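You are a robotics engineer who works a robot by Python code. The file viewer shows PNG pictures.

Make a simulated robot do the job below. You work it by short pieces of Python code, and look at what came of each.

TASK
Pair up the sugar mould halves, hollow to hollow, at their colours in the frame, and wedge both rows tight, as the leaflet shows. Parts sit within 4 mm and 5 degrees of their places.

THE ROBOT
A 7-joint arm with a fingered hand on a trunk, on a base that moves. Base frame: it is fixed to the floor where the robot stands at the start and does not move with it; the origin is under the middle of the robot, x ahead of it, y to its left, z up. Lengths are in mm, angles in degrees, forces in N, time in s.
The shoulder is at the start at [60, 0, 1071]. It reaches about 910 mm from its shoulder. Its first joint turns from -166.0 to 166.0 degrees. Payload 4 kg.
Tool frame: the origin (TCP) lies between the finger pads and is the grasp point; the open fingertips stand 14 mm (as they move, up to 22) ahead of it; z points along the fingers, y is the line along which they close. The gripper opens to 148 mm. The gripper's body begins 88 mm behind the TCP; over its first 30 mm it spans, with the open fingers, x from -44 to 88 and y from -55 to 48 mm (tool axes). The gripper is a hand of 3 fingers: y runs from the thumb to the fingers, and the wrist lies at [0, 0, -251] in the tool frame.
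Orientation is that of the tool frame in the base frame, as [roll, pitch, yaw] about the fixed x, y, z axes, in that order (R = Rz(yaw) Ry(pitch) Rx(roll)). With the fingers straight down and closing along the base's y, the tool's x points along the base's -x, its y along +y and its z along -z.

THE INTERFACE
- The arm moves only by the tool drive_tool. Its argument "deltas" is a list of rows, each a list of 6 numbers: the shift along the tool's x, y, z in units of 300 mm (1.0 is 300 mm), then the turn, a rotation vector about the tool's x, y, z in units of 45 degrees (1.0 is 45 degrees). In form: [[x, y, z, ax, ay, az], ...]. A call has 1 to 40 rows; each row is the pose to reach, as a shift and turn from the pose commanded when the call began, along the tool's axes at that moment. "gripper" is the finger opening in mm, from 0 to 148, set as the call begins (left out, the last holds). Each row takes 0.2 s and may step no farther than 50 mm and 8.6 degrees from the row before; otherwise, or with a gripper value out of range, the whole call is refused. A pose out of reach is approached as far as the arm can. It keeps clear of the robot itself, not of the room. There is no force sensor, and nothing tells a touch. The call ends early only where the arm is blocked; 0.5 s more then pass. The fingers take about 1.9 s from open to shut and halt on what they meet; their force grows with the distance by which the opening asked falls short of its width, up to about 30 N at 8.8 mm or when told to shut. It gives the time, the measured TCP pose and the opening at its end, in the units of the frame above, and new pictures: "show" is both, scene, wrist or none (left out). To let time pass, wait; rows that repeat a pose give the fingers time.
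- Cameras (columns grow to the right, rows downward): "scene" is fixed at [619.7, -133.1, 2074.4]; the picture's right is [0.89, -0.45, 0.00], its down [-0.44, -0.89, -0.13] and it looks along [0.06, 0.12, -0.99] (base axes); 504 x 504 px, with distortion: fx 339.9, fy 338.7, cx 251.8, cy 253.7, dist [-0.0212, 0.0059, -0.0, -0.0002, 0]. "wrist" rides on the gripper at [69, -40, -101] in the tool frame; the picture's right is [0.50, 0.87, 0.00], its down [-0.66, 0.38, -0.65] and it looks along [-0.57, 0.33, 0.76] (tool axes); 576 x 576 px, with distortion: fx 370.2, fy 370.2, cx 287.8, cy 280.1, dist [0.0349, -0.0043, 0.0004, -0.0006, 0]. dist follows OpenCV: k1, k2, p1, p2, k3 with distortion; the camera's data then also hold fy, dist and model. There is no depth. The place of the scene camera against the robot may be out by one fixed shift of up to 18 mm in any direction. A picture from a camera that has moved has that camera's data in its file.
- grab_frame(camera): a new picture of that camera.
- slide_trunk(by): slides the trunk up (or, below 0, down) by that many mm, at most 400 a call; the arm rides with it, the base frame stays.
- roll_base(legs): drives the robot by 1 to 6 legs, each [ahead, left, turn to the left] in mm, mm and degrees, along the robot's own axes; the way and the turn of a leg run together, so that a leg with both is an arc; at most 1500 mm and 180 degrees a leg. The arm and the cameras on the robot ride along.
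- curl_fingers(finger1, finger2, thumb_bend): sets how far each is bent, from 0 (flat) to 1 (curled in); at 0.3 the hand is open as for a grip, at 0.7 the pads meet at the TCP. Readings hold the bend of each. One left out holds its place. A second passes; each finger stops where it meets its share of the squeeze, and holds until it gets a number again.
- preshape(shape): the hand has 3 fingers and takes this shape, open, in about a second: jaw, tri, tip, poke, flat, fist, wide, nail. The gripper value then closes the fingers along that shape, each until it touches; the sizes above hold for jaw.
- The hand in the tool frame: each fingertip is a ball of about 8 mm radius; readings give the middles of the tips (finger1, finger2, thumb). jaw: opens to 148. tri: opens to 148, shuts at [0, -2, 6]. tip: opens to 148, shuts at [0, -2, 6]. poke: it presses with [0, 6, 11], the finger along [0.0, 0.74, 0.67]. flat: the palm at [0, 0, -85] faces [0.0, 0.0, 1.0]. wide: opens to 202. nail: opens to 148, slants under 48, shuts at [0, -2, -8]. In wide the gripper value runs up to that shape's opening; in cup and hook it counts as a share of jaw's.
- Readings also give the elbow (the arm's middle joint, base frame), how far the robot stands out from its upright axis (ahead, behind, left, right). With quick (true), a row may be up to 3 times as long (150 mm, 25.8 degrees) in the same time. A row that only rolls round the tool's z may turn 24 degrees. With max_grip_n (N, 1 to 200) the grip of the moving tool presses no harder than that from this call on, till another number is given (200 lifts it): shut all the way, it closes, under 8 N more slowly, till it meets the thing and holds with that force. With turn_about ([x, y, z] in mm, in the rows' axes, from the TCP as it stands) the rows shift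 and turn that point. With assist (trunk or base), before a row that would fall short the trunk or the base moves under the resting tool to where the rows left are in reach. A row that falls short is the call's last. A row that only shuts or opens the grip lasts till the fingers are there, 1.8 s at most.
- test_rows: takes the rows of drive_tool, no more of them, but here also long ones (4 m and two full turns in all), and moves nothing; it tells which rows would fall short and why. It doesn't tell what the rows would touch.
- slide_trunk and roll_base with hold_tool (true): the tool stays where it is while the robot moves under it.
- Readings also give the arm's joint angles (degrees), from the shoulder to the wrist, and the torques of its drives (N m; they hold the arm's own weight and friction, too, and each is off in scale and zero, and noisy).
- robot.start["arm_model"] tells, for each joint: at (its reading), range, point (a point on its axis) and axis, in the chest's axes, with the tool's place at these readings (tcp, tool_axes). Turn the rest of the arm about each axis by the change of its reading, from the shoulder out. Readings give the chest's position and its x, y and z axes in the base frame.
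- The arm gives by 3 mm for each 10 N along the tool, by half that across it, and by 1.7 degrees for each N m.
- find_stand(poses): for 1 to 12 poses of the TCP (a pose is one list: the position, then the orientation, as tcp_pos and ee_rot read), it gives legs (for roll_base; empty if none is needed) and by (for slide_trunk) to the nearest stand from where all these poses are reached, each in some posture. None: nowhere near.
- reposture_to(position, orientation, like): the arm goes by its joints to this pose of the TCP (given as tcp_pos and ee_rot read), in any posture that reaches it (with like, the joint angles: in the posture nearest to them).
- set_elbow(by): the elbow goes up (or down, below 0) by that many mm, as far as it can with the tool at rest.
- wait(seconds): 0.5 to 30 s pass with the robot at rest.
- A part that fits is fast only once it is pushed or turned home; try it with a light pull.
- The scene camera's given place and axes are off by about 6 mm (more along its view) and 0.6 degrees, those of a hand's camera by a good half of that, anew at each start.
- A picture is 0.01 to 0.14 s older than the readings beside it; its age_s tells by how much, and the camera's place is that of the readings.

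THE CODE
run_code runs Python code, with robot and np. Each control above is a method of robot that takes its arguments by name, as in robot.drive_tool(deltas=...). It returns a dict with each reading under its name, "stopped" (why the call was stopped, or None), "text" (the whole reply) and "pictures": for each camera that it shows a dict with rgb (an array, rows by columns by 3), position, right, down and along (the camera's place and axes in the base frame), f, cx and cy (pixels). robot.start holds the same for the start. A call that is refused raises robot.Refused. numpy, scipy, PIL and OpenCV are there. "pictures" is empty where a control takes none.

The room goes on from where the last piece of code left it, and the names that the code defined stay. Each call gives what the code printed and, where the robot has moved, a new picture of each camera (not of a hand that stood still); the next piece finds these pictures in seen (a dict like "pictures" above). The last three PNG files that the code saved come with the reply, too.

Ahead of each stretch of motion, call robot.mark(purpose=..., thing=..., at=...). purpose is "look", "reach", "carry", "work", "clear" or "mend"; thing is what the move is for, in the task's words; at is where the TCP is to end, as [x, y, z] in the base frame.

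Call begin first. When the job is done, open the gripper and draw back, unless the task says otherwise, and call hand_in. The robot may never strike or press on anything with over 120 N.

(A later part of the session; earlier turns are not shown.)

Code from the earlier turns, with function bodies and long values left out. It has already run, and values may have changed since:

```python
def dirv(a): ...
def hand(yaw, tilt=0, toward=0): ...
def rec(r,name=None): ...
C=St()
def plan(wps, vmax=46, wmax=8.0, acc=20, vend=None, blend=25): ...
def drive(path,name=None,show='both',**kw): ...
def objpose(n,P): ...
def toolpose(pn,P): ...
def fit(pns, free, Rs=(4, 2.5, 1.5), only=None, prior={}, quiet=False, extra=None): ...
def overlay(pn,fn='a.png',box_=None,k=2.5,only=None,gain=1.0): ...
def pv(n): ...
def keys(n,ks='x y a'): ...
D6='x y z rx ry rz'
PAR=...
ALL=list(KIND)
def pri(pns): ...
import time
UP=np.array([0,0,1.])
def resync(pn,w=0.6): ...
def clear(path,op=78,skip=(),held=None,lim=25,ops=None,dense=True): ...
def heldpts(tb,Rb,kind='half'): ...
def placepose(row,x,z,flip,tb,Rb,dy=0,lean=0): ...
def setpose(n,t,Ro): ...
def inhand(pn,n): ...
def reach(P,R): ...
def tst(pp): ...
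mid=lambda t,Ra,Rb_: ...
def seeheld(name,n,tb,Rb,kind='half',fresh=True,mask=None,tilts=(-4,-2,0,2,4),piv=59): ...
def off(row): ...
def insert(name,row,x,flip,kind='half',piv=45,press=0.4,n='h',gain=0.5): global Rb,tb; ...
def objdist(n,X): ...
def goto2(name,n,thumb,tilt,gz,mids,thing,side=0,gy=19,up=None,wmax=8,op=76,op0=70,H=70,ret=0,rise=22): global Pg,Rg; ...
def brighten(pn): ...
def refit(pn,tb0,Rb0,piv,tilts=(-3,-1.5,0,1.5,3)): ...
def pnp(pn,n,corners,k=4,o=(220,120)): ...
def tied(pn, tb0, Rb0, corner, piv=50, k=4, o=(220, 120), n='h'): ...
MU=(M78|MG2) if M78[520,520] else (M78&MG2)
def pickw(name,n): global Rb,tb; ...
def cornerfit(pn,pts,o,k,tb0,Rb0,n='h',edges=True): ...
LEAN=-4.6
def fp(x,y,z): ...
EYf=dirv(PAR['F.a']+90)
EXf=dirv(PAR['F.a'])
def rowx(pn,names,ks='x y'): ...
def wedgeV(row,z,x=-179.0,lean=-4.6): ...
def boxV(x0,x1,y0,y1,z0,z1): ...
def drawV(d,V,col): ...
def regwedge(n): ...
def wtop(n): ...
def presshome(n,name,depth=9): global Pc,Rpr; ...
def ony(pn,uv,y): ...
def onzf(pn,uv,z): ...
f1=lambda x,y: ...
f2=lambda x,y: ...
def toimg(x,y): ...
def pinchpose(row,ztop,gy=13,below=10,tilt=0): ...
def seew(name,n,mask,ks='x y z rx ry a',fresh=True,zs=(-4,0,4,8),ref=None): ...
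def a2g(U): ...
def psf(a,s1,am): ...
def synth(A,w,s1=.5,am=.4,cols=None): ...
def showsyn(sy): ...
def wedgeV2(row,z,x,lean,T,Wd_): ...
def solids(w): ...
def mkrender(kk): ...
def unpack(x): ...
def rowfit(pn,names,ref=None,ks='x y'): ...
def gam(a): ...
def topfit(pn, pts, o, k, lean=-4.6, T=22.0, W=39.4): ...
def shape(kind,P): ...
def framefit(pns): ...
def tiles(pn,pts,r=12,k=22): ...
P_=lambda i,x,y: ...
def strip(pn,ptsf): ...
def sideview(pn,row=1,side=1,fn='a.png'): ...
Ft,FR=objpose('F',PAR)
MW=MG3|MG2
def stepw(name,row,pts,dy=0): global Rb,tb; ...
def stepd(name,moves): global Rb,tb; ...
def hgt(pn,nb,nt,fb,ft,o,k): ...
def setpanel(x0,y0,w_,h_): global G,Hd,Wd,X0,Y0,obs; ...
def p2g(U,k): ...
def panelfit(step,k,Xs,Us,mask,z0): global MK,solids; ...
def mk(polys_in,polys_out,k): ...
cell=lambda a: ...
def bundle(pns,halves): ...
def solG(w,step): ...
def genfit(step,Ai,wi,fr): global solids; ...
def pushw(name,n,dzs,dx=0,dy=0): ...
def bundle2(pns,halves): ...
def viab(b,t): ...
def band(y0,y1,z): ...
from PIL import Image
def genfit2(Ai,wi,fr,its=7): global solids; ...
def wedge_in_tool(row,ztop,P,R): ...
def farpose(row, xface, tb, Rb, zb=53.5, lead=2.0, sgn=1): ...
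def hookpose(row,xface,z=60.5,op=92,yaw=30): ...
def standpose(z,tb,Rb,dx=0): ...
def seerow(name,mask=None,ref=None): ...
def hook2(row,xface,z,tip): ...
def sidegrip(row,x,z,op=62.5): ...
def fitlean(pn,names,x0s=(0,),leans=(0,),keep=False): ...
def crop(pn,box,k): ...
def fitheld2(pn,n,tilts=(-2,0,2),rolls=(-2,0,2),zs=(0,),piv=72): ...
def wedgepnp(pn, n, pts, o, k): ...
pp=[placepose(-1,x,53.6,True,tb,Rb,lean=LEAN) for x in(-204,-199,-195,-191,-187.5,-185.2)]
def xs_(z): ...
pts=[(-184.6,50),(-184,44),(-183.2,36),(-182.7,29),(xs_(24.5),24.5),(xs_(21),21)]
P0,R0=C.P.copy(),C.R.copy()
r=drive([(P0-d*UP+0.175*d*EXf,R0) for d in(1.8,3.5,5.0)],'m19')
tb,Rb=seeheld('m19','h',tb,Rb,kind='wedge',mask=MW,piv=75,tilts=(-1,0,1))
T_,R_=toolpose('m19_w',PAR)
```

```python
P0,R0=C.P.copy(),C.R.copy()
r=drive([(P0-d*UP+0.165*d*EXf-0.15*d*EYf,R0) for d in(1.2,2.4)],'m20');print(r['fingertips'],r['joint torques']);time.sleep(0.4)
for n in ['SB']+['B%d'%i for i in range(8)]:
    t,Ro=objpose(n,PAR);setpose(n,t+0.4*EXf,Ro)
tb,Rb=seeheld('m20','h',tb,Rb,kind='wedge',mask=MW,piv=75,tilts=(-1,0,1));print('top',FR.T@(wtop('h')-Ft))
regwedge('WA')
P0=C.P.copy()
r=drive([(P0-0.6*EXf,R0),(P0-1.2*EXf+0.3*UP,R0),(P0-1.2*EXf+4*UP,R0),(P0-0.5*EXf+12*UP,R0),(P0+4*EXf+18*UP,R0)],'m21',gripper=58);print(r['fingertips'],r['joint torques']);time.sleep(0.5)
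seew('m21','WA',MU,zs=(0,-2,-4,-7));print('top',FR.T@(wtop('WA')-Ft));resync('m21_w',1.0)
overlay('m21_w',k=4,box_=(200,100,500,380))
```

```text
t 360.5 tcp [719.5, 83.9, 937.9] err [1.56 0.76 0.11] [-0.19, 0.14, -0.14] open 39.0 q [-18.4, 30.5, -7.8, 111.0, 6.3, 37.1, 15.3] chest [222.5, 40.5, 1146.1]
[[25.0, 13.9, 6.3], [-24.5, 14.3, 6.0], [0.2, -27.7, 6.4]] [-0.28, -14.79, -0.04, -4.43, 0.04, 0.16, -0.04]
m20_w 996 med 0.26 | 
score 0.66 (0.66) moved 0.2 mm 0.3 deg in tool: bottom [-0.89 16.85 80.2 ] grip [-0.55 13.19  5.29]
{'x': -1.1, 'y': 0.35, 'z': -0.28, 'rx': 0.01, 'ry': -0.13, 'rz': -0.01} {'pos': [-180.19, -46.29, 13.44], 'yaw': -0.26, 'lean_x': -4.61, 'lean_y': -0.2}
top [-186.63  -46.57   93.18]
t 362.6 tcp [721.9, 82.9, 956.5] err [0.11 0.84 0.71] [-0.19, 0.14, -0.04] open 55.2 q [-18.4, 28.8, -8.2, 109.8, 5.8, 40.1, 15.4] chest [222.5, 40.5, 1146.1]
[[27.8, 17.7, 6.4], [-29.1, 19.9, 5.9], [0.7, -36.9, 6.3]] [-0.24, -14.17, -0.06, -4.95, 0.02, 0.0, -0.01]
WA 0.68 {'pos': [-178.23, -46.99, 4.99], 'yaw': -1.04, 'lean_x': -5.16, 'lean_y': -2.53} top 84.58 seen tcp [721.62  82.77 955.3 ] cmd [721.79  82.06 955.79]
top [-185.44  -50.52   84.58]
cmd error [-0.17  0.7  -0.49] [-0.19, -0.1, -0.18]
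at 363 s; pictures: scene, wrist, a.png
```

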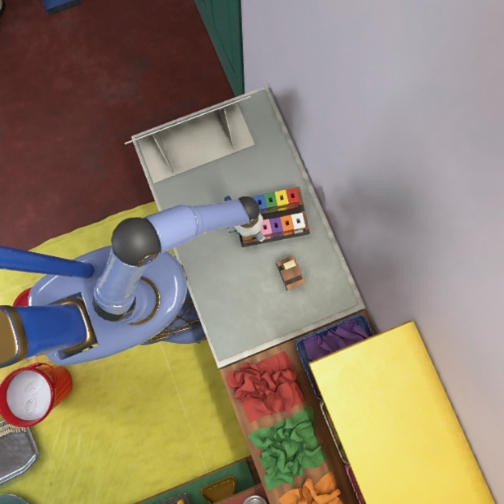

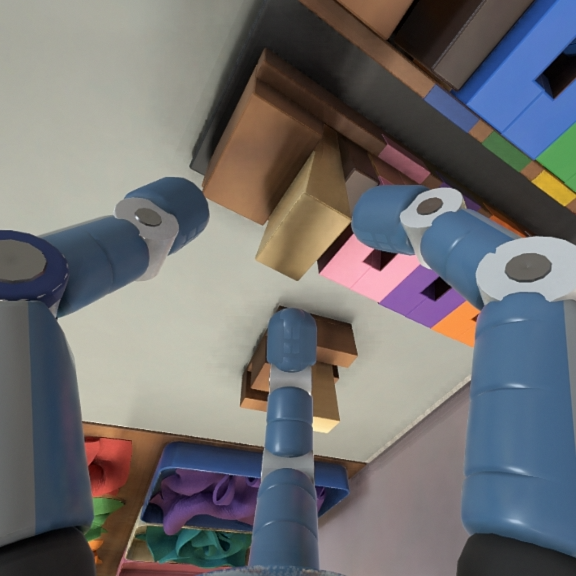

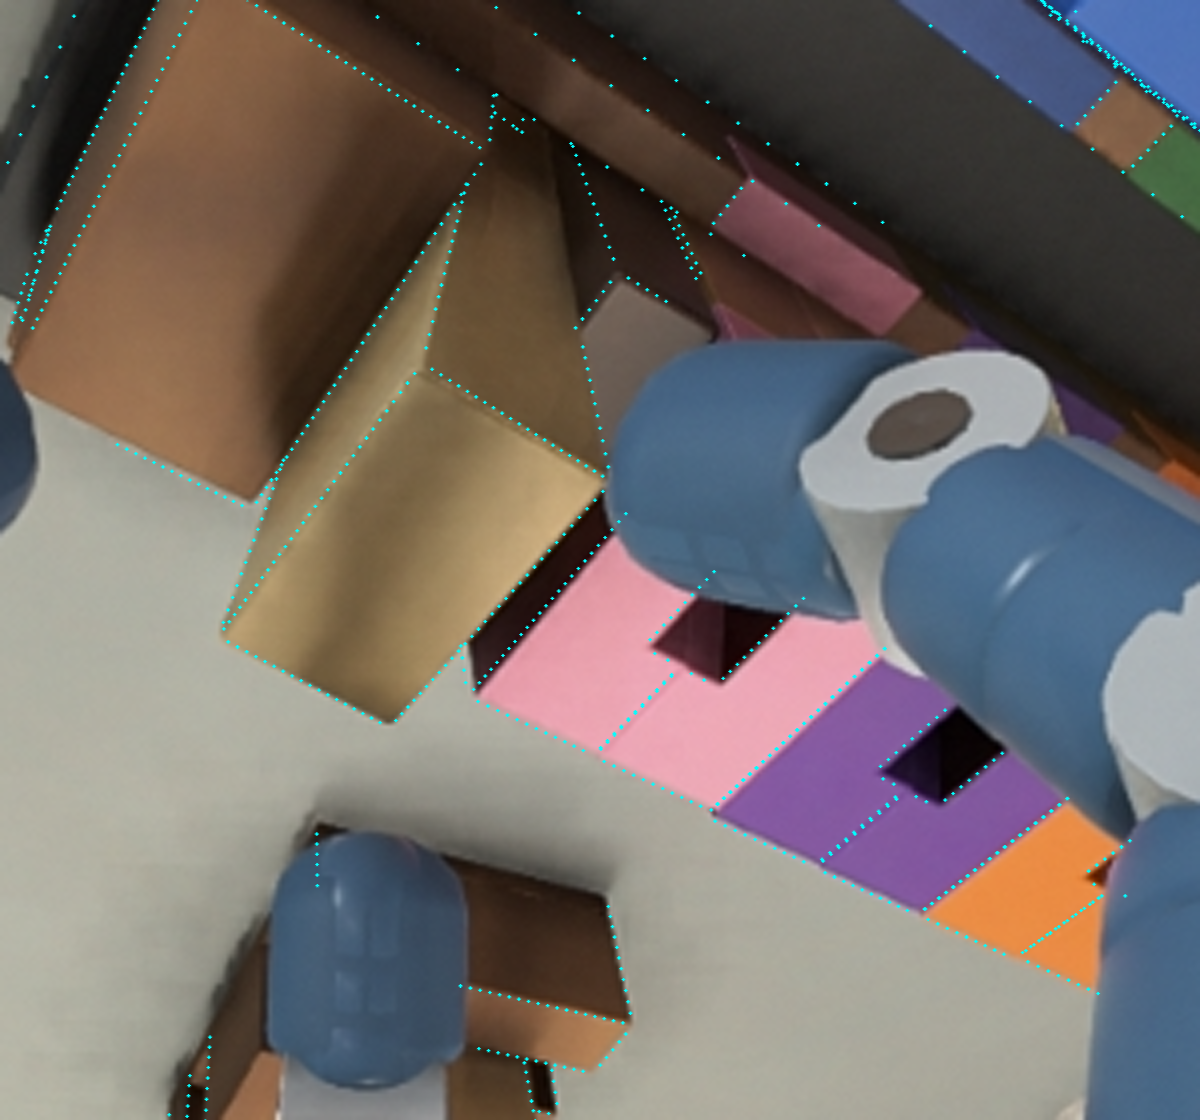

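```python
pn='m21_w';pr={k:(0,v[1]*1.5) for k,v in pri([pn]).items()}
fit([pn],keys(pn,D6),Rs=(2,1.5,1.5),prior=pr,only=['F','T','SA']+['A%d'%i for i in range(8)])
for p_ in('m20_w','m21_w'): rowfit(p_,['B7','B6','B5','B4'],ref=['F','T','SA']+['A%d'%i for i in range(8)])
def sidegrip(row,x,z,op=62.5,tilt=0):
    r=op/2+8;R=hand(PAR['F.a']+30,tilt,PAR['F.a']);return fp(x,row*PAR['rY'],z)-R@np.r_[-r/2*dirv(30)[:2],6],R
for tilt in(8,12,16):
    Pq,Rq=sidegrip(1,-13,42,tilt=tilt);print(tilt,reach(Pq,Rq),clear([(Pq,Rq),(Pq+42*UP,Rq)],78,dense=False,lim=14))
print(clear([sidegrip(-1,-13,42,tilt=0)],78,dense=False,lim=25))
```

```text
m21_w 929 med 0.26 | 
m20_w [('B7', [-150.96, -46.0, 0.0], 0.73), ('B6', [-130.92, -46.34, 0.0], 0.76), ('B5', [-110.96, -47.23, 0.0], 0.8), ('B4', [-90.93, -47.38, 0.0], 0.59)]
m21_w [('B7', [-150.07, -45.83, 0.0], 0.67), ('B6', [-130.12, -46.13, 0.0], 0.78), ('B5', [-110.2, -47.16, 0.0], 0.78), ('B4', [-90.15, -47.44, 0.0], 0.74)]
8 632 {'wall': (8.1, 'f1', 0), 'F': (5.9, 'th', 0), 'A0': (5.2, 'f2', 0), 'A1': (5.6, 'f2', 0), 'B0': (5.8, 'f2', 0), 'B1': (4.7, 'f2', 0), 'B2': (8.9, 'f2', 0)}
12 616 {'wall': (12.5, 'f1', 0), 'F': (5.7, 'th', 0), 'A0': (5.2, 'f2', 0), 'A1': (5.6, 'f2', 0), 'B0': (6.5, 'f2', 0), 'B1': (4.5, 'f2', 0), 'B2': (7.4, 'f2', 0)}
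16 600 {'F': (5.4, 'th', 0), 'A0': (5.2, 'f2', 0), 'A1': (5.6, 'f2', 0), 'B0': (7.4, 'f2', 0), 'B1': (4.3, 'f2', 0), 'B2': (6.1, 'f2', 0)}
{'wall': (16.4, 'f1', 0), 'F': (6.4, 'th', 0), 'A0': (4.5, 'th', 0), 'A1': (4.2, 'th', 0), 'A2': (11.8, 'th', 0), 'B0': (5.3, 'f2', 0), 'B1': (5.9, 'f2', 0), 'B2': (18.5, 'f2', 0)}
at 363 s; pictures: none, as the robot has not moved
```

```python
for n in ['SB']+['B%d'%i for i in range(8)]:
    t,Ro=objpose(n,PAR);setpose(n,t+1.2*EXf,Ro)
Pq,Rq=sidegrip(1,-13,42,tilt=10)
P0,R0=C.P.copy(),C.R.copy()
pp=plan([(P0+14*UP+10*EXf,R0),(Pq+56*UP,Rq),(Pq+41*UP,Rq)],acc=20,vend=12,vmax=44,blend=14)
cl=clear(pp,78,lim=15);print(len(pp),cl,tst(pp))
assert min([v[0] for v in cl.values()]+[9])>4
robot.mark(purpose='mend',thing='red row of mould halves (ease it back)',at=Pq.round().tolist())
r=drive(pp,'m22',gripper=78);print(r['fingertips'],r['bend']);time.sleep(0.3)
seerow('m22');resync('m22_w',1.0)
T_,R_=toolpose('m22_w',PAR);print('tips in frame',(T_+np.array(r['fingertips'])@R_.T-Ft)@FR)
overlay('m22_w',k=2)
```

```text
11 {'wall': (10.5, 'f1', 10), 'A0': (9.9, 'f2', 10), 'A1': (10.2, 'f2', 10)} every row is in reach
t 365.4 tcp [939.2, 119.9, 936.0] err [-1.62  0.74 -0.86] [0.07, 0.28, 0.31] open 77.6 q [-23.7, 62.9, -22.1, 51.7, 18.1, 59.4, 76.4] chest [222.6, 40.8, 1146.1]
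[[40.5, 23.0, 6.4], [-40.0, 22.5, 6.1], [0.1, -47.5, 6.1]] [0.49, 0.49, 0.49]
m22_w 2155 med 0.25 | 
cmd error [-1.33  1.44 -1.47] [-0.08, 0.64, 0.39]
tips in frame [[ 50.61  48.66  92.14]
 [-18.19   8.33  81.18]
 [-19.01  89.    80.79]]
at 365 s; pictures: scene, wrist, a.png
```

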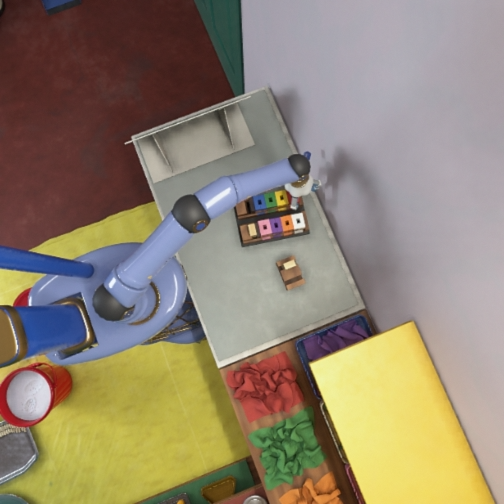

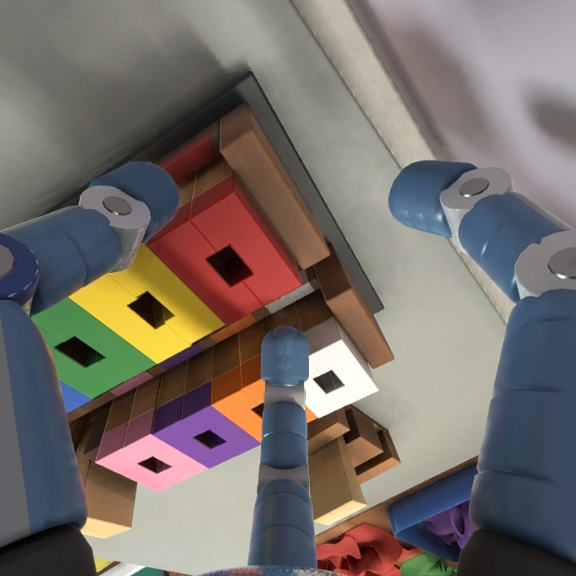

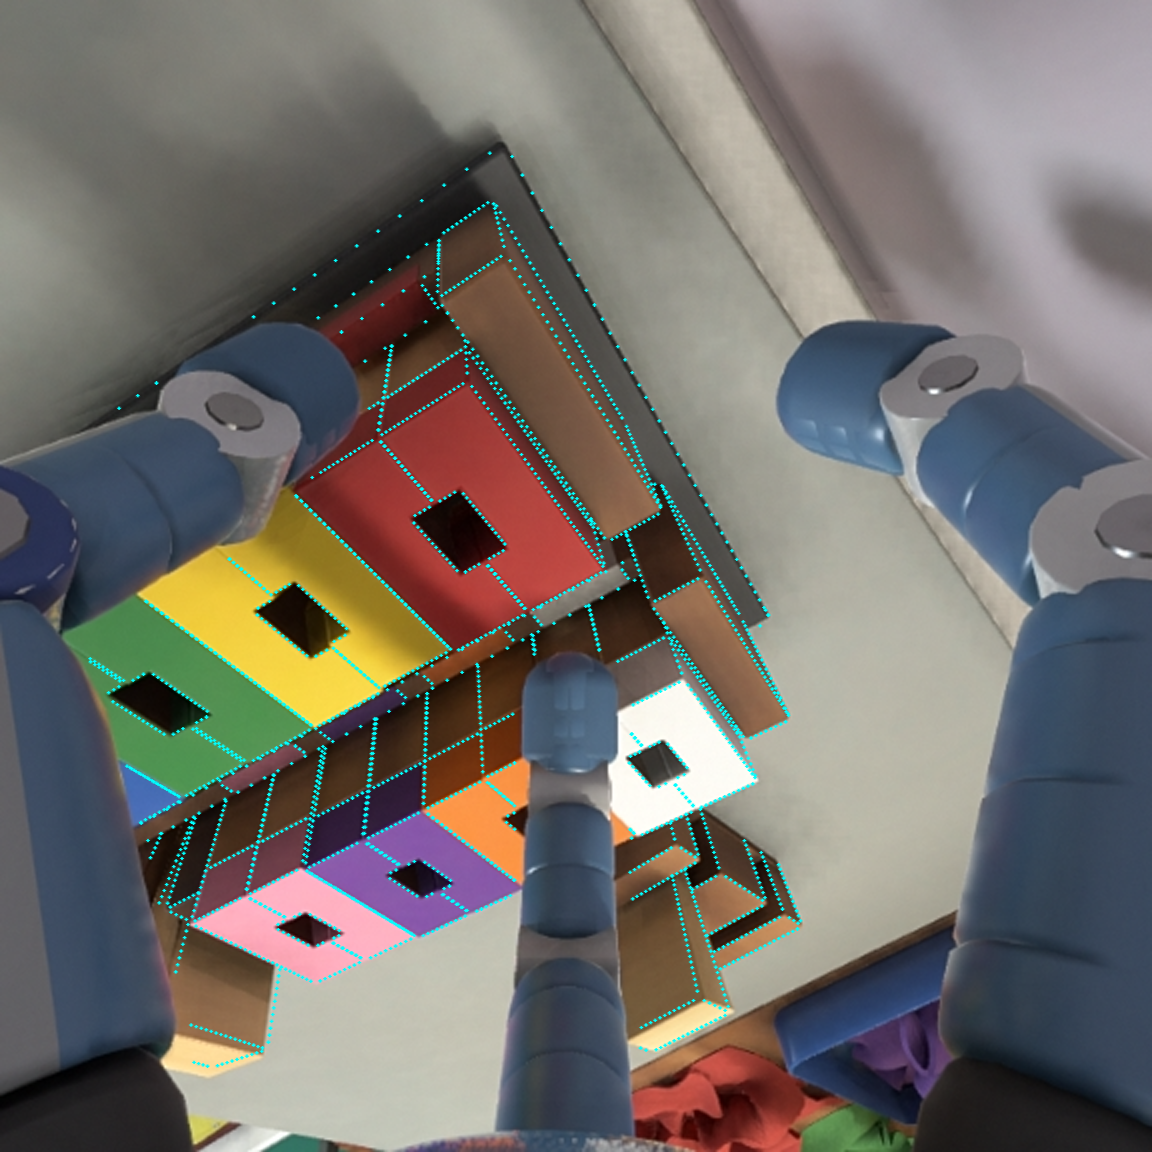

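```python
Pq,Rq=sidegrip(1,-12.5,41.5,tilt=10);Pq=Pq-0.4*EYf
pp=plan([(Pq+30*UP,Rq),(Pq,Rq)],acc=10,vend=6,vmax=16,blend=6)
r=drive(pp,'m23');time.sleep(0.3)
seerow('m23');resync('m23_w',1.0)
T_,R_=toolpose('m23_w',PAR);tips=(T_+np.array(r['fingertips'])@R_.T-Ft)@FR;print('tips in frame',tips)
assert abs(tips[1:,1].mean()-46.6)<2 and abs(tips[1:,0].mean()+16.5)<2.5
r=robot.curl_fingers(finger2=0.56,thumb_bend=0.56);rec(r);print(r['bend'],r['fingertips'],r['tcp_pos'],C.P,r['joint torques'])
time.sleep(0.2);seerow('m24',ref=['F','T']+['B%d'%i for i in range(8)])
T_,R_=toolpose('m24_w',PAR);print('tips in frame',(T_+np.array(r['fingertips'])@R_.T-Ft)@FR)
overlay('m24_w',k=2)
```

```text
t 366.5 tcp [940.1, 119.0, 897.5] err [-1.09  0.36  2.14] [0.1, -0.23, -0.2] open 77.6 q [-23.5, 65.8, -21.4, 53.1, 18.8, 54.4, 76.3] chest [222.6, 40.5, 1146.1]
m23_w 2126 med 0.25 | 
cmd error [-0.39  0.    0.5 ] [0.19, -0.17, -0.1]
tips in frame [[ 52.38  46.71  53.19]
 [-16.62   7.06  41.05]
 [-16.74  87.74  41.31]]
[0.49, 0.54, 0.55] [[40.5, 23.0, 6.4], [-31.9, 20.3, 5.8], [-1.1, -33.9, 5.9]] [941.1, 120.4, 896.8] [940.8  118.64 895.86] [1.57, -22.31, -3.32, -7.02, -0.51, -0.91, -0.01]
m24_w 1318 med 0.20 | 
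tips in frame [[ 51.85  47.41  53.1 ]
 [-11.41  13.76  42.37]
 [-11.66  76.1   42.5 ]]
at 368 s; pictures: scene, wrist, a.png
```

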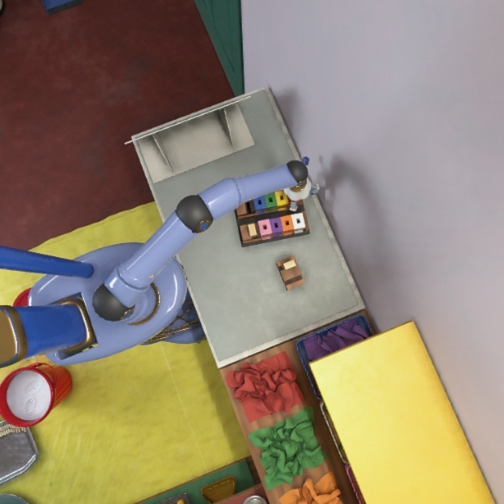

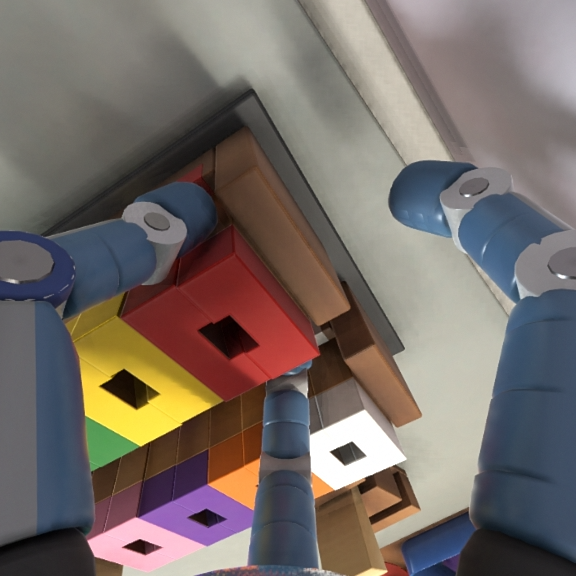

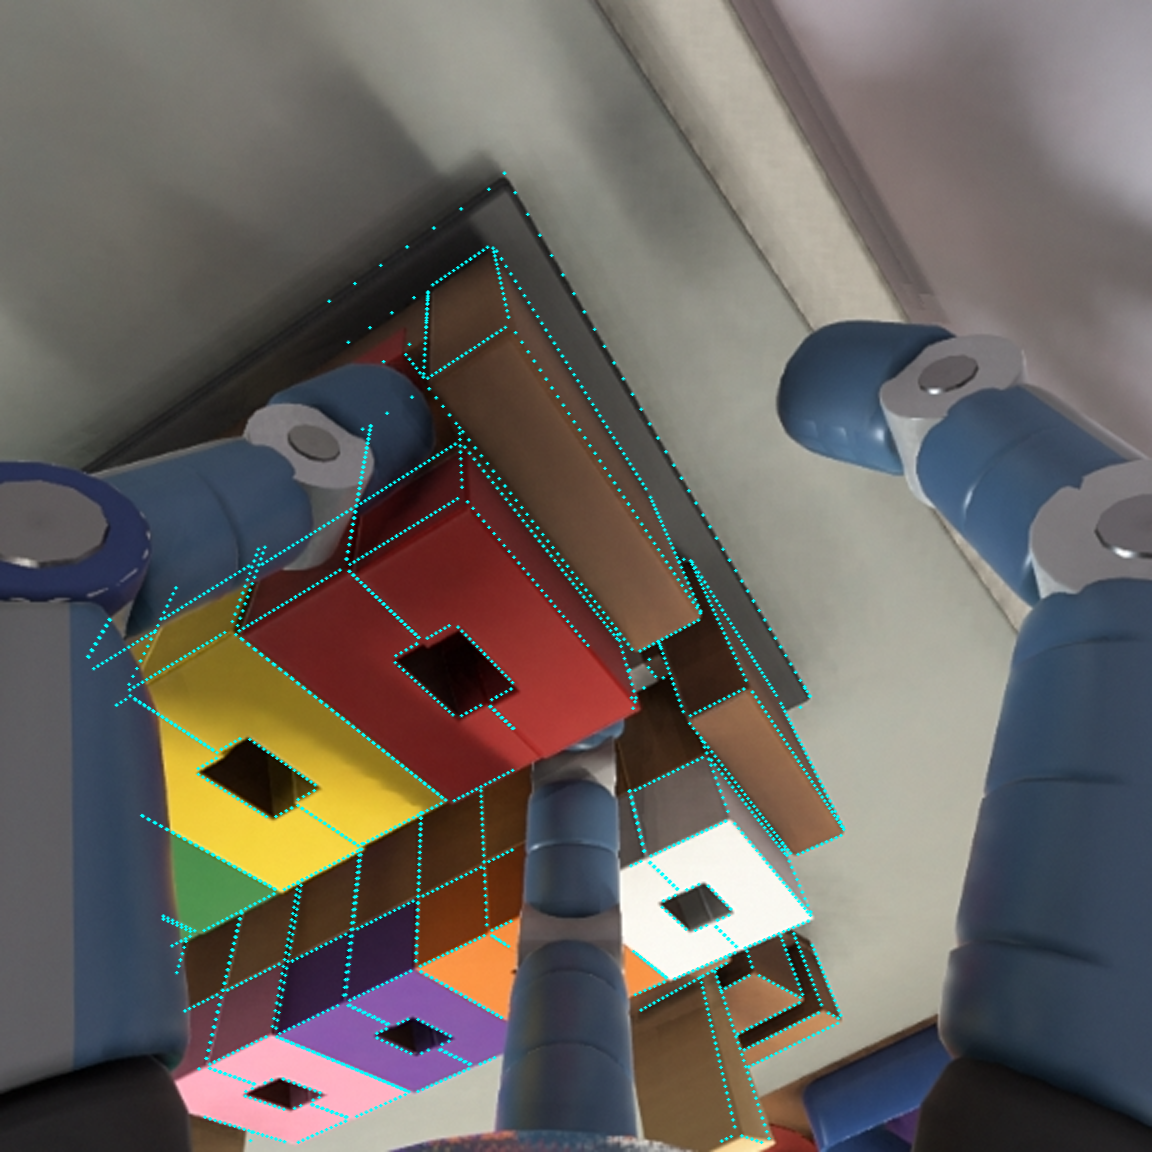

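```python
P0,R0=C.P.copy(),C.R.copy()
r=drive([(P0-d*EXf+min(d,2)*0.9*EYf-min(d,4)*0.25*UP,R0) for d in(1,2,3,4,5,5.8)],'m25');print(r['fingertips'],r['joint torques'])
time.sleep(0.3);seerow('m25',ref=['F','T']+['B%d'%i for i in range(8)])
T_,R_=toolpose('m25_w',PAR);print('tips in frame',(T_+np.array(r['fingertips'])@R_.T-Ft)@FR)
overlay('m25_w',k=2);Image.open('a.png').save('b.png')
fitlean('m25_w',['A0','A1','A2','A3'],x0s=(-1,-2.5,-4),leans=(0,-1.5,-3))
```

```text
t 369.2 tcp [936.2, 121.1, 896.3] err [ 0.51 -0.84  1.44] [0.16, -0.21, -0.07] open 53.9 q [-24.1, 65.0, -21.3, 55.0, 18.8, 53.3, 76.4] chest [222.6, 40.7, 1146.1]
[[40.5, 23.0, 6.4], [-30.3, 22.0, 6.8], [0.6, -32.7, 5.1]] [0.5, -19.56, -2.03, -4.34, -0.32, 0.64, -0.04]
m25_w 1345 med 0.19 | 
tips in frame [[ 47.8   48.32  52.57]
 [-13.09  14.07  41.04]
 [-13.75  76.89  42.99]]
A0 (0.43, {'pos': [-9.87, 49.23, 0.2], 'yaw': 0.41, 'lean_x': -3.14, 'lean_y': -3.12})
A1 (0.58, {'pos': [-36.09, 46.62, 0.2], 'yaw': 0.23, 'lean_x': 2.44, 'lean_y': -0.83})
A2 (0.7, {'pos': [-50.46, 46.56, 0.2], 'yaw': 1.24, 'lean_x': -2.14, 'lean_y': 0.48})
A3 (0.64, {'pos': [-71.11, 45.45, 0.2], 'yaw': 0.25, 'lean_x': -1.36, 'lean_y': 0.51})
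at 369 s; pictures: scene, wrist, b.png, a.png
```

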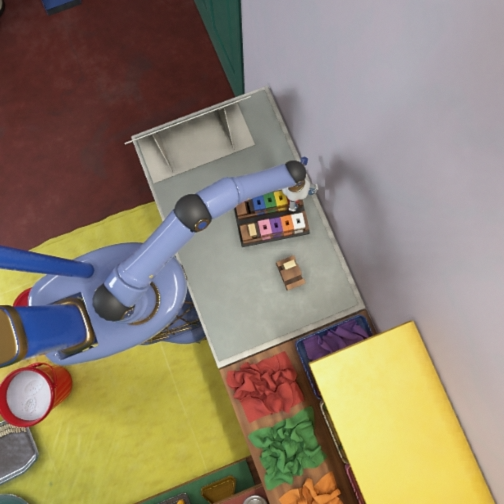

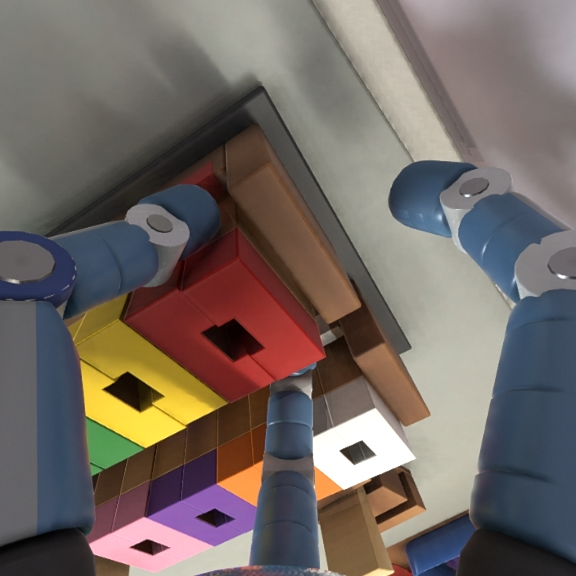

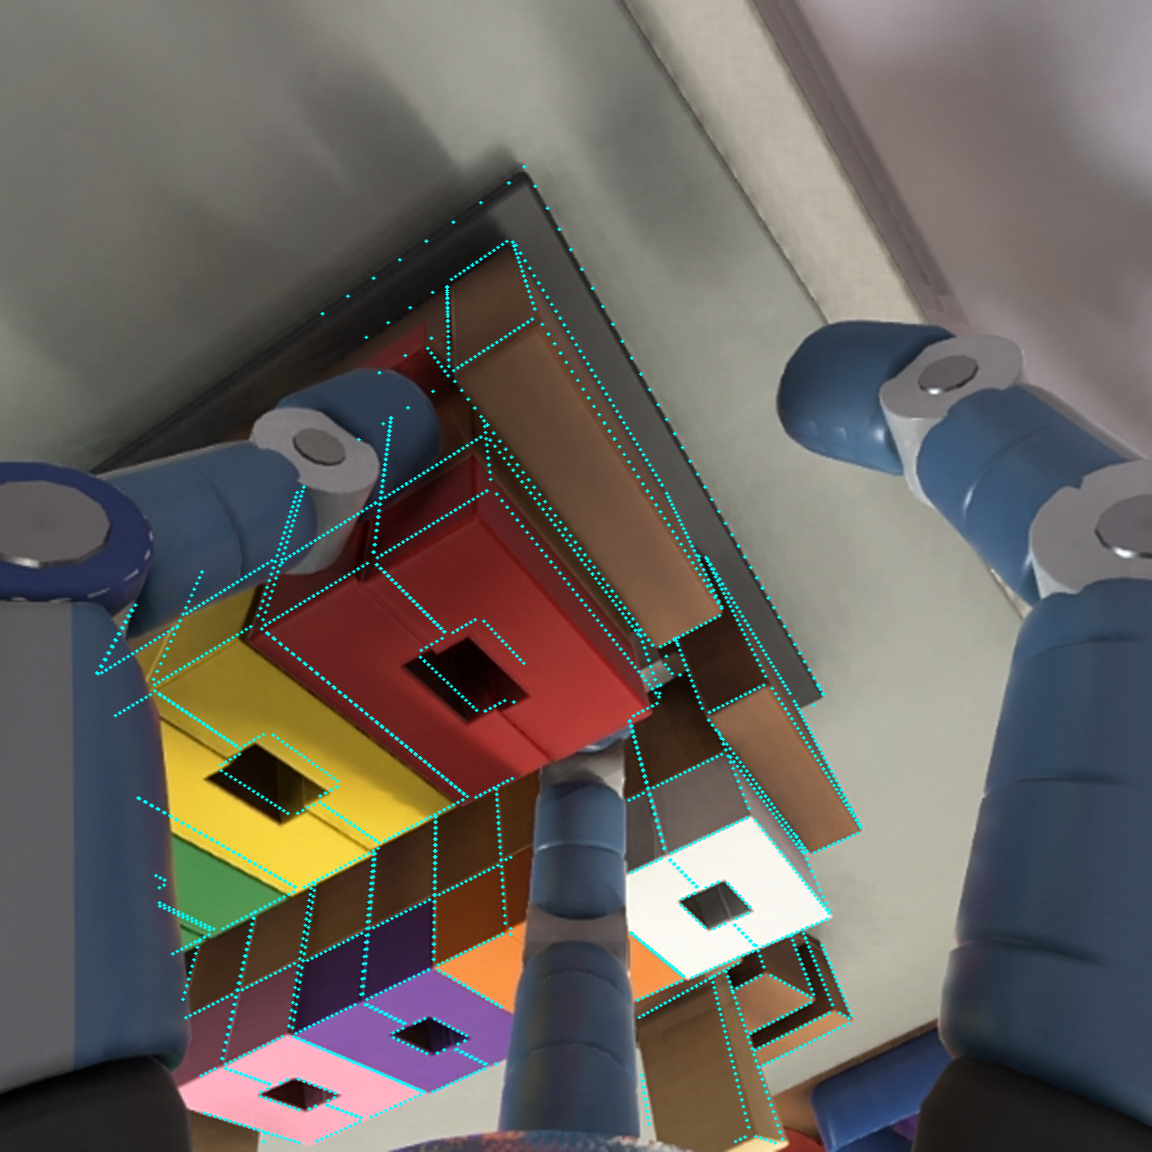

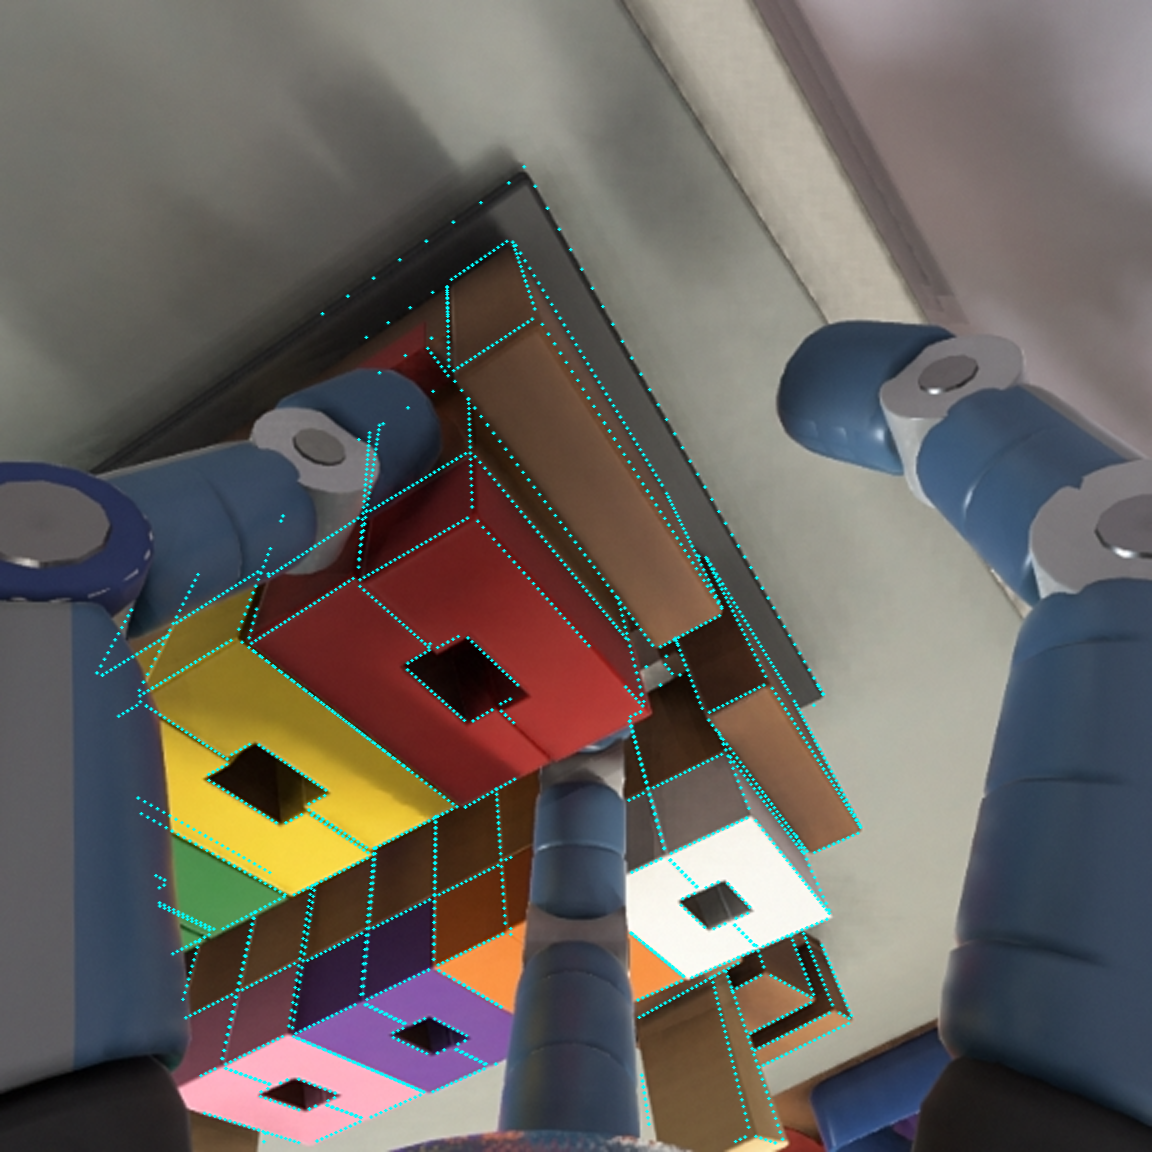

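```python
P0,R0=C.P.copy(),C.R.copy()
r=drive([(P0-d*EXf+0.2*d*EYf,R0) for d in(0.8,1.6,2.3)],'m26');print(r['fingertips'],r['joint torques'])
time.sleep(0.3)
for n in ['A%d'%i for i in range(8)]+['SA']:
    t,Ro=objpose(n,PAR);setpose(n,t-3*EXf,Ro)
seerow('m26',ref=['F','T']+['B%d'%i for i in range(8)])
pn='m26_w';pr={k:(0,v[1]*4) for k,v in pri([pn]).items()}
fit([pn],keys(pn,D6),Rs=(6,4,2,1.5),prior=pr,only=['F','T']+['B%d'%i for i in range(8)]);print(pv(pn))
T_,R_=toolpose('m26_w',PAR);print('tips in frame',(T_+np.array(r['fingertips'])@R_.T-Ft)@FR)
fitlean('m26_w',['A0','A1','A2','A3'],x0s=(1.5,0,-1.5),leans=(0,-1.5,-3))
```

```text
t 370.1 tcp [935.1, 121.8, 896.5] err [ 1.5  -1.2   1.64] [0.16, -0.21, -0.07] open 53.9 q [-24.3, 64.7, -21.4, 55.5, 18.8, 53.1, 76.5] chest [222.6, 40.6, 1146.0]
[[40.5, 23.0, 6.4], [-30.3, 22.0, 6.8], [0.6, -32.7, 5.1]] [-0.15, -20.51, -1.69, -4.68, -0.13, 0.37, -0.04]
m26_w 1357 med 0.22 | 
m26_w 1355 med 0.22 | 
{'x': 0.25, 'y': 0.48, 'z': -1.11, 'rx': -0.07, 'ry': 0.16, 'rz': -0.02}
tips in frame [[ 46.16  48.67  52.74]
 [-14.74  14.4   41.28]
 [-15.41  77.22  43.19]]
A0 (0.56, {'pos': [-10.46, 47.41, 0.2], 'yaw': 1.15, 'lean_x': -4.39, 'lean_y': -1.87})
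A1 (0.58, {'pos': [-33.6, 45.96, 0.2], 'yaw': 1.33, 'lean_x': -1.25, 'lean_y': -0.2})
A2 (0.63, {'pos': [-51.68, 46.45, 0.2], 'yaw': 1.63, 'lean_x': -3.05, 'lean_y': 0.52})
A3 (0.71, {'pos': [-70.15, 44.96, 0.2], 'yaw': 2.42, 'lean_x': -4.16, 'lean_y': 0.8})
at 370 s; pictures: scene, wrist, a.png
```

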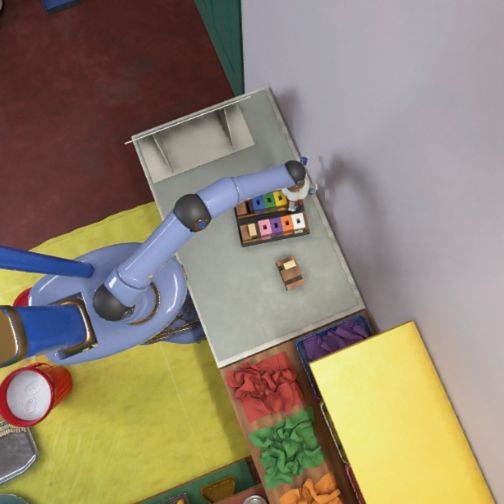

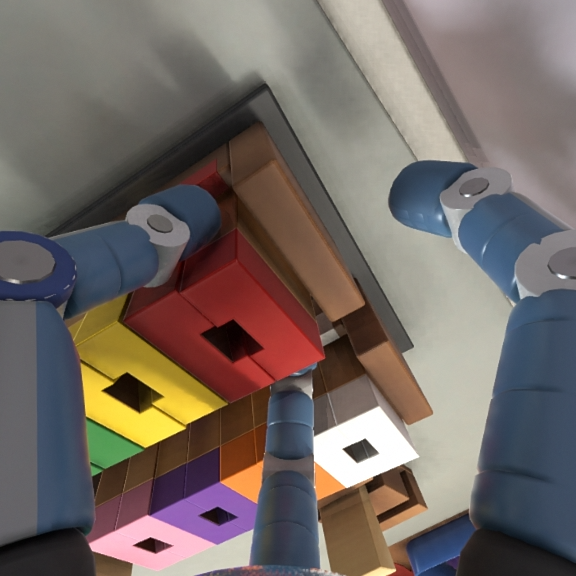

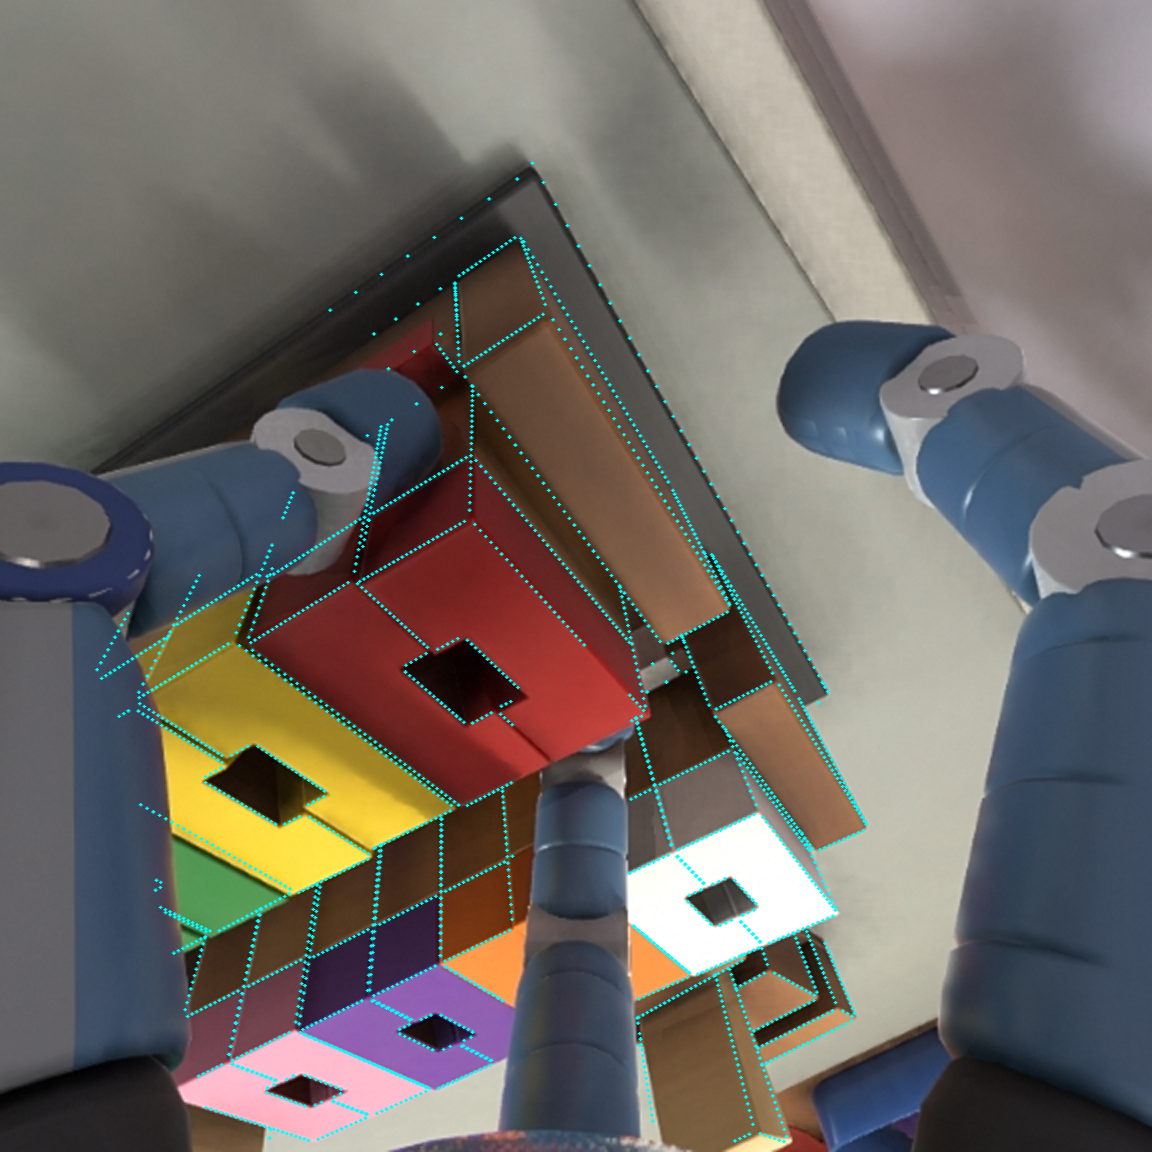

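```python
P0,R0=C.P.copy(),C.R.copy()
r=drive([(P0-0.7*EXf,R0),(P0-1.3*EXf,R0)])
P0=C.P.copy()
Pg,Rg=pinchpose(-1,86,below=12);Pg=Pg-1.0*EYf
pp=[(P0,R0),(P0+1*UP+1*EXf-1.5*EYf,R0),(P0+6*UP+2*EXf-2*EYf,R0),(P0+20*UP+2*EXf-2*EYf,R0)]
sv=(C.P,C.R);C.P,C.R=pp[-1]
pp+=plan([(P0+62*UP,R0),(Pg+38*UP,Rg),(Pg,Rg)],acc=22,vend=9,vmax=44,blend=20)
C.P,C.R=sv
cl=clear(pp[2:],76,lim=12,dense=False);print(len(pp),cl)
robot.mark(purpose='mend',thing='wedge (from the white row to the red row)',at=Pg.round().tolist())
r=drive(pp,'m27',gripper=76);print(r['fingertips'],r['bend'])
time.sleep(0.3)
seew('m27','WA',MU,zs=(0,1.5),ref=['F','T']+['B%d'%i for i in range(8)]);resync('m27_w',1.0)
t_,R_=inhand('m27_w','WA');print('grip',t_+R_@[0,0,68])
rowfit('m27_w',['SA','A7','A6','A5'],ref=['F','T']+['B%d'%i for i in range(8)])
overlay('m27_w',k=2)
```

```text
t 370.7 tcp [933.8, 122.5, 895.4] err [ 1.45 -0.85  0.54] [0.16, -0.21, -0.07] open 53.9 q [-24.4, 64.5, -21.3, 56.0, 18.8, 52.8, 76.4] chest [222.6, 40.6, 1146.1]
16 {'F': (10.2, 'f2', 0), 'A0': (4.5, 'f2', 0), 'A1': (4.5, 'f2', 0), 'B0': (10.6, 'f2', 0), 'B1': (6.3, 'f2', 0), 'B2': (6.2, 'f2', 0), 'B7': (10.3, 'f1', 13), 'SB': (10.4, 'f1', 13), 'WA': (8.4, 'f2', 12)}
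t 375.1 tcp [723.0, 80.1, 924.8] err [ 2.92 -2.02  0.26] [0.11, -0.34, -0.13] open 75.9 q [-17.0, 33.3, -6.9, 109.2, 6.2, 37.4, 16.5] chest [222.7, 40.5, 1146.1]
[[39.9, 22.5, 6.2], [-38.5, 23.1, 5.7], [-0.5, -45.3, 5.3]] [0.49, 0.5, 0.49]
WA 0.64 {'pos': [-178.12, -47.85, 5.83], 'yaw': -1.17, 'lean_x': -5.1, 'lean_y': -2.02} top 85.46 seen tcp [722.39  80.52 923.43] cmd [720.08  82.12 924.54]
cmd error [ 2.31 -1.6  -1.11] [-0.12, -0.54, -0.2]
grip [-1.32 10.53  5.47]
m27_w [('SA', [-169.36, 47.32, 0.0], 0.51), ('A7', [-151.71, 46.5, 0.0], 0.47), ('A6', [-133.55, 46.35, 0.0], 0.53)]
at 375 s; pictures: scene, wrist, a.png
```

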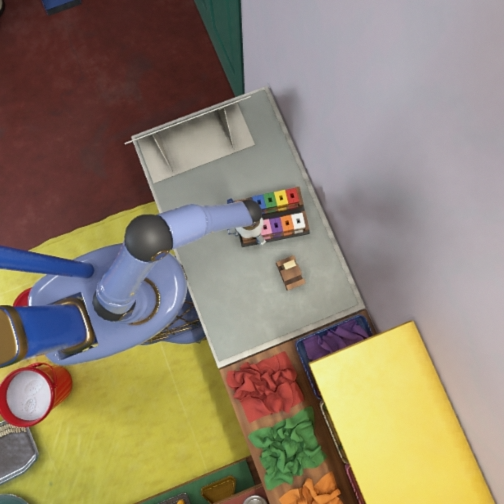

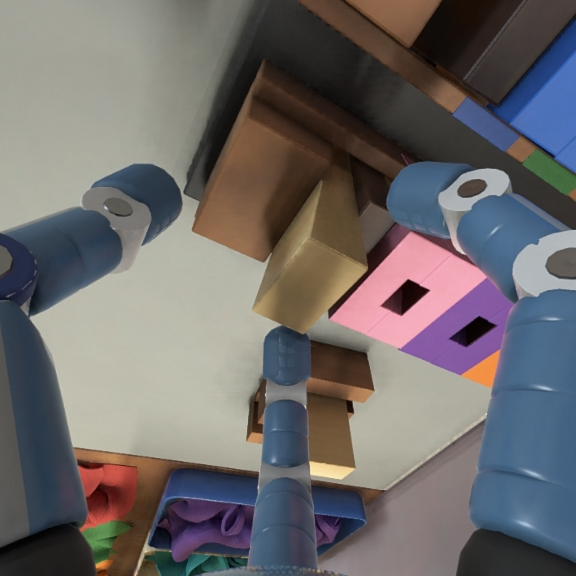

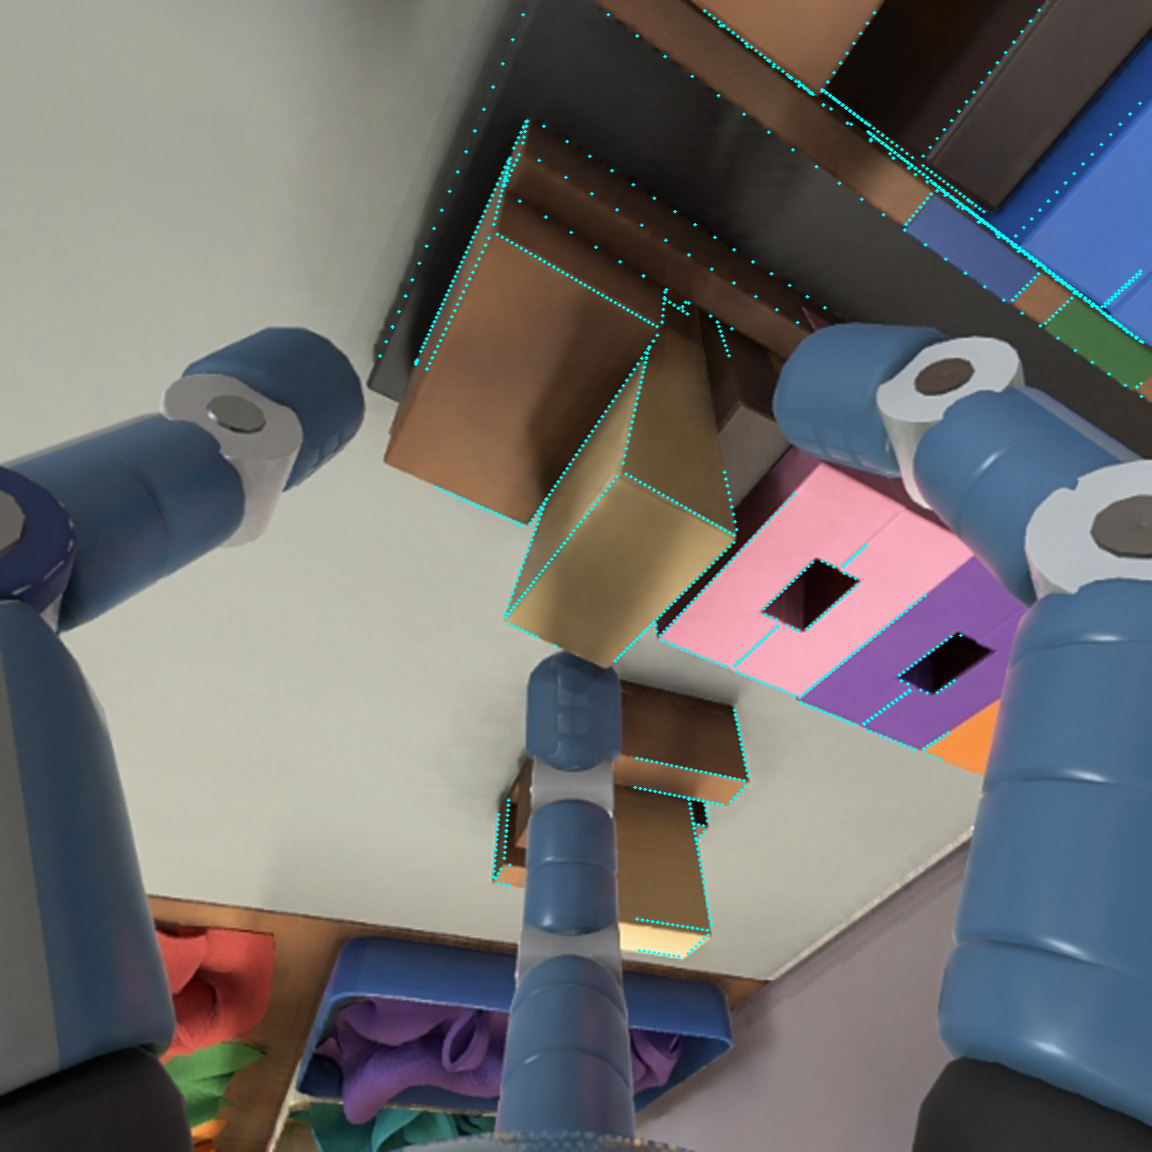

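```python
for n in ['A%d'%i for i in range(8)]+['SA']:
    t,Ro=objpose(n,PAR);setpose(n,t-(0.4 if n!='SA' else 0.6)*EXf,Ro)
r=drive([(C.P-1.3*EYf-2.6*EXf,C.R)],gripper=60)
r=drive([(C.P,C.R)],gripper=41,max_grip_n=12);print(r['fingertips'],r['bend']);time.sleep(0.5)
seew('m28','WA',MW,zs=(0,),ref=['F','T']+['B%d'%i for i in range(8)]);resync('m28_w',0.5)
tb,Rb=inhand('m28_w','WA');print('grip',tb+Rb@[0,0,68])
ALL.remove('WA')
P0,R0=C.P.copy(),C.R.copy();ax=-0.083*EXf+UP
Ps,Rs_=placepose(1,-186,68,True,tb,Rb,lean=LEAN)
pp=[(P0+d*ax,R0) for d in(2,6,16,34)]
sv=(C.P,C.R);C.P,C.R=pp[-1]
pp+=plan([(P0+66*ax,R0),(P0+72*ax-6*EXf+30*EYf,mid(.4,R0,Rs_)),(Ps+6*UP-2*EXf,Rs_),(Ps,Rs_)],acc=22,vend=8,vmax=32,blend=10)
C.P,C.R=sv
cl=clear(pp[4:],48,held=heldpts(tb,Rb,'wedge'),lim=15,dense=False);print(len(pp),cl)
assert min([v[0] for v in cl.values()]+[9])>2
robot.mark(purpose='mend',thing='wedge (into the red row)',at=placepose(1,-182.5,24,True,tb,Rb,lean=LEAN)[0].round().tolist())
r=drive(pp,'m29');print(r['fingertips']);time.sleep(0.4)
tb,Rb=seeheld('m29','h',tb,Rb,kind='wedge',mask=MW,piv=68,tilts=(-3,-1,1,3));resync('m29_w',1.0)
overlay('m29_w',k=4,box_=(200,100,500,380))
```

```text
t 375.8 tcp [719.5, 80.7, 924.3] err [-0.04  0.73  0.87] [0.3, 0.07, 0.08] open 64.6 q [-17.1, 32.9, -6.9, 110.0, 6.2, 37.0, 16.6] chest [222.5, 40.5, 1146.1]
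t 377.3 tcp [719.9, 81.1, 924.8] err [0.36 1.13 1.37] [0.3, 0.07, 0.08] open 42.1 q [-17.1, 32.9, -6.9, 109.9, 6.2, 37.0, 16.6] chest [222.4, 40.6, 1146.1]
[[27.3, 15.7, 7.0], [-25.9, 14.6, 5.6], [0.2, -27.7, 5.4]] [0.57, 0.58, 0.59]
WA 0.67 {'pos': [-178.38, -46.45, 6.13], 'yaw': -0.97, 'lean_x': -5.04, 'lean_y': -3.01} top 85.71 seen tcp [719.22  81.06 923.74] cmd [719.54  79.97 923.43]
cmd error [-0.31  1.09  0.31] [0.06, -0.14, -0.02]
grip [-0.75 13.51  5.59]
10 {'F': (10.5, 'held', 0), 'SB': (4.3, 'held', 0), 'SA': (9.6, 'held', 5)}
t 379.8 tcp [738.7, 178.8, 987.9] err [0.19 2.29 2.09] [0.21, 0.59, 0.15] open 41.5 q [-30.5, 32.5, -8.6, 96.1, 3.0, 53.7, 30.7] chest [222.2, 41.0, 1145.1]
[[26.4, 15.1, 5.6], [-25.8, 13.6, 6.4], [0.2, -27.7, 5.4]]
m29_w 1251 med 0.27 | 
score 0.74 (0.74) moved 1.4 mm 0.8 deg in tool: bottom [ 3.42 16.76 72.87] grip [-0.73 12.16  5.15]
{'x': -0.97, 'y': -0.85, 'z': -0.66, 'rx': -0.04, 'ry': -0.12, 'rz': 0.06} {'pos': [-189.7, 48.99, 69.67], 'yaw': 0.5, 'lean_x': -3.6, 'lean_y': -0.64}
cmd error [-0.77  1.44  1.43] [0.17, 0.46, 0.21]
at 380 s; pictures: scene, wrist, a.png
```

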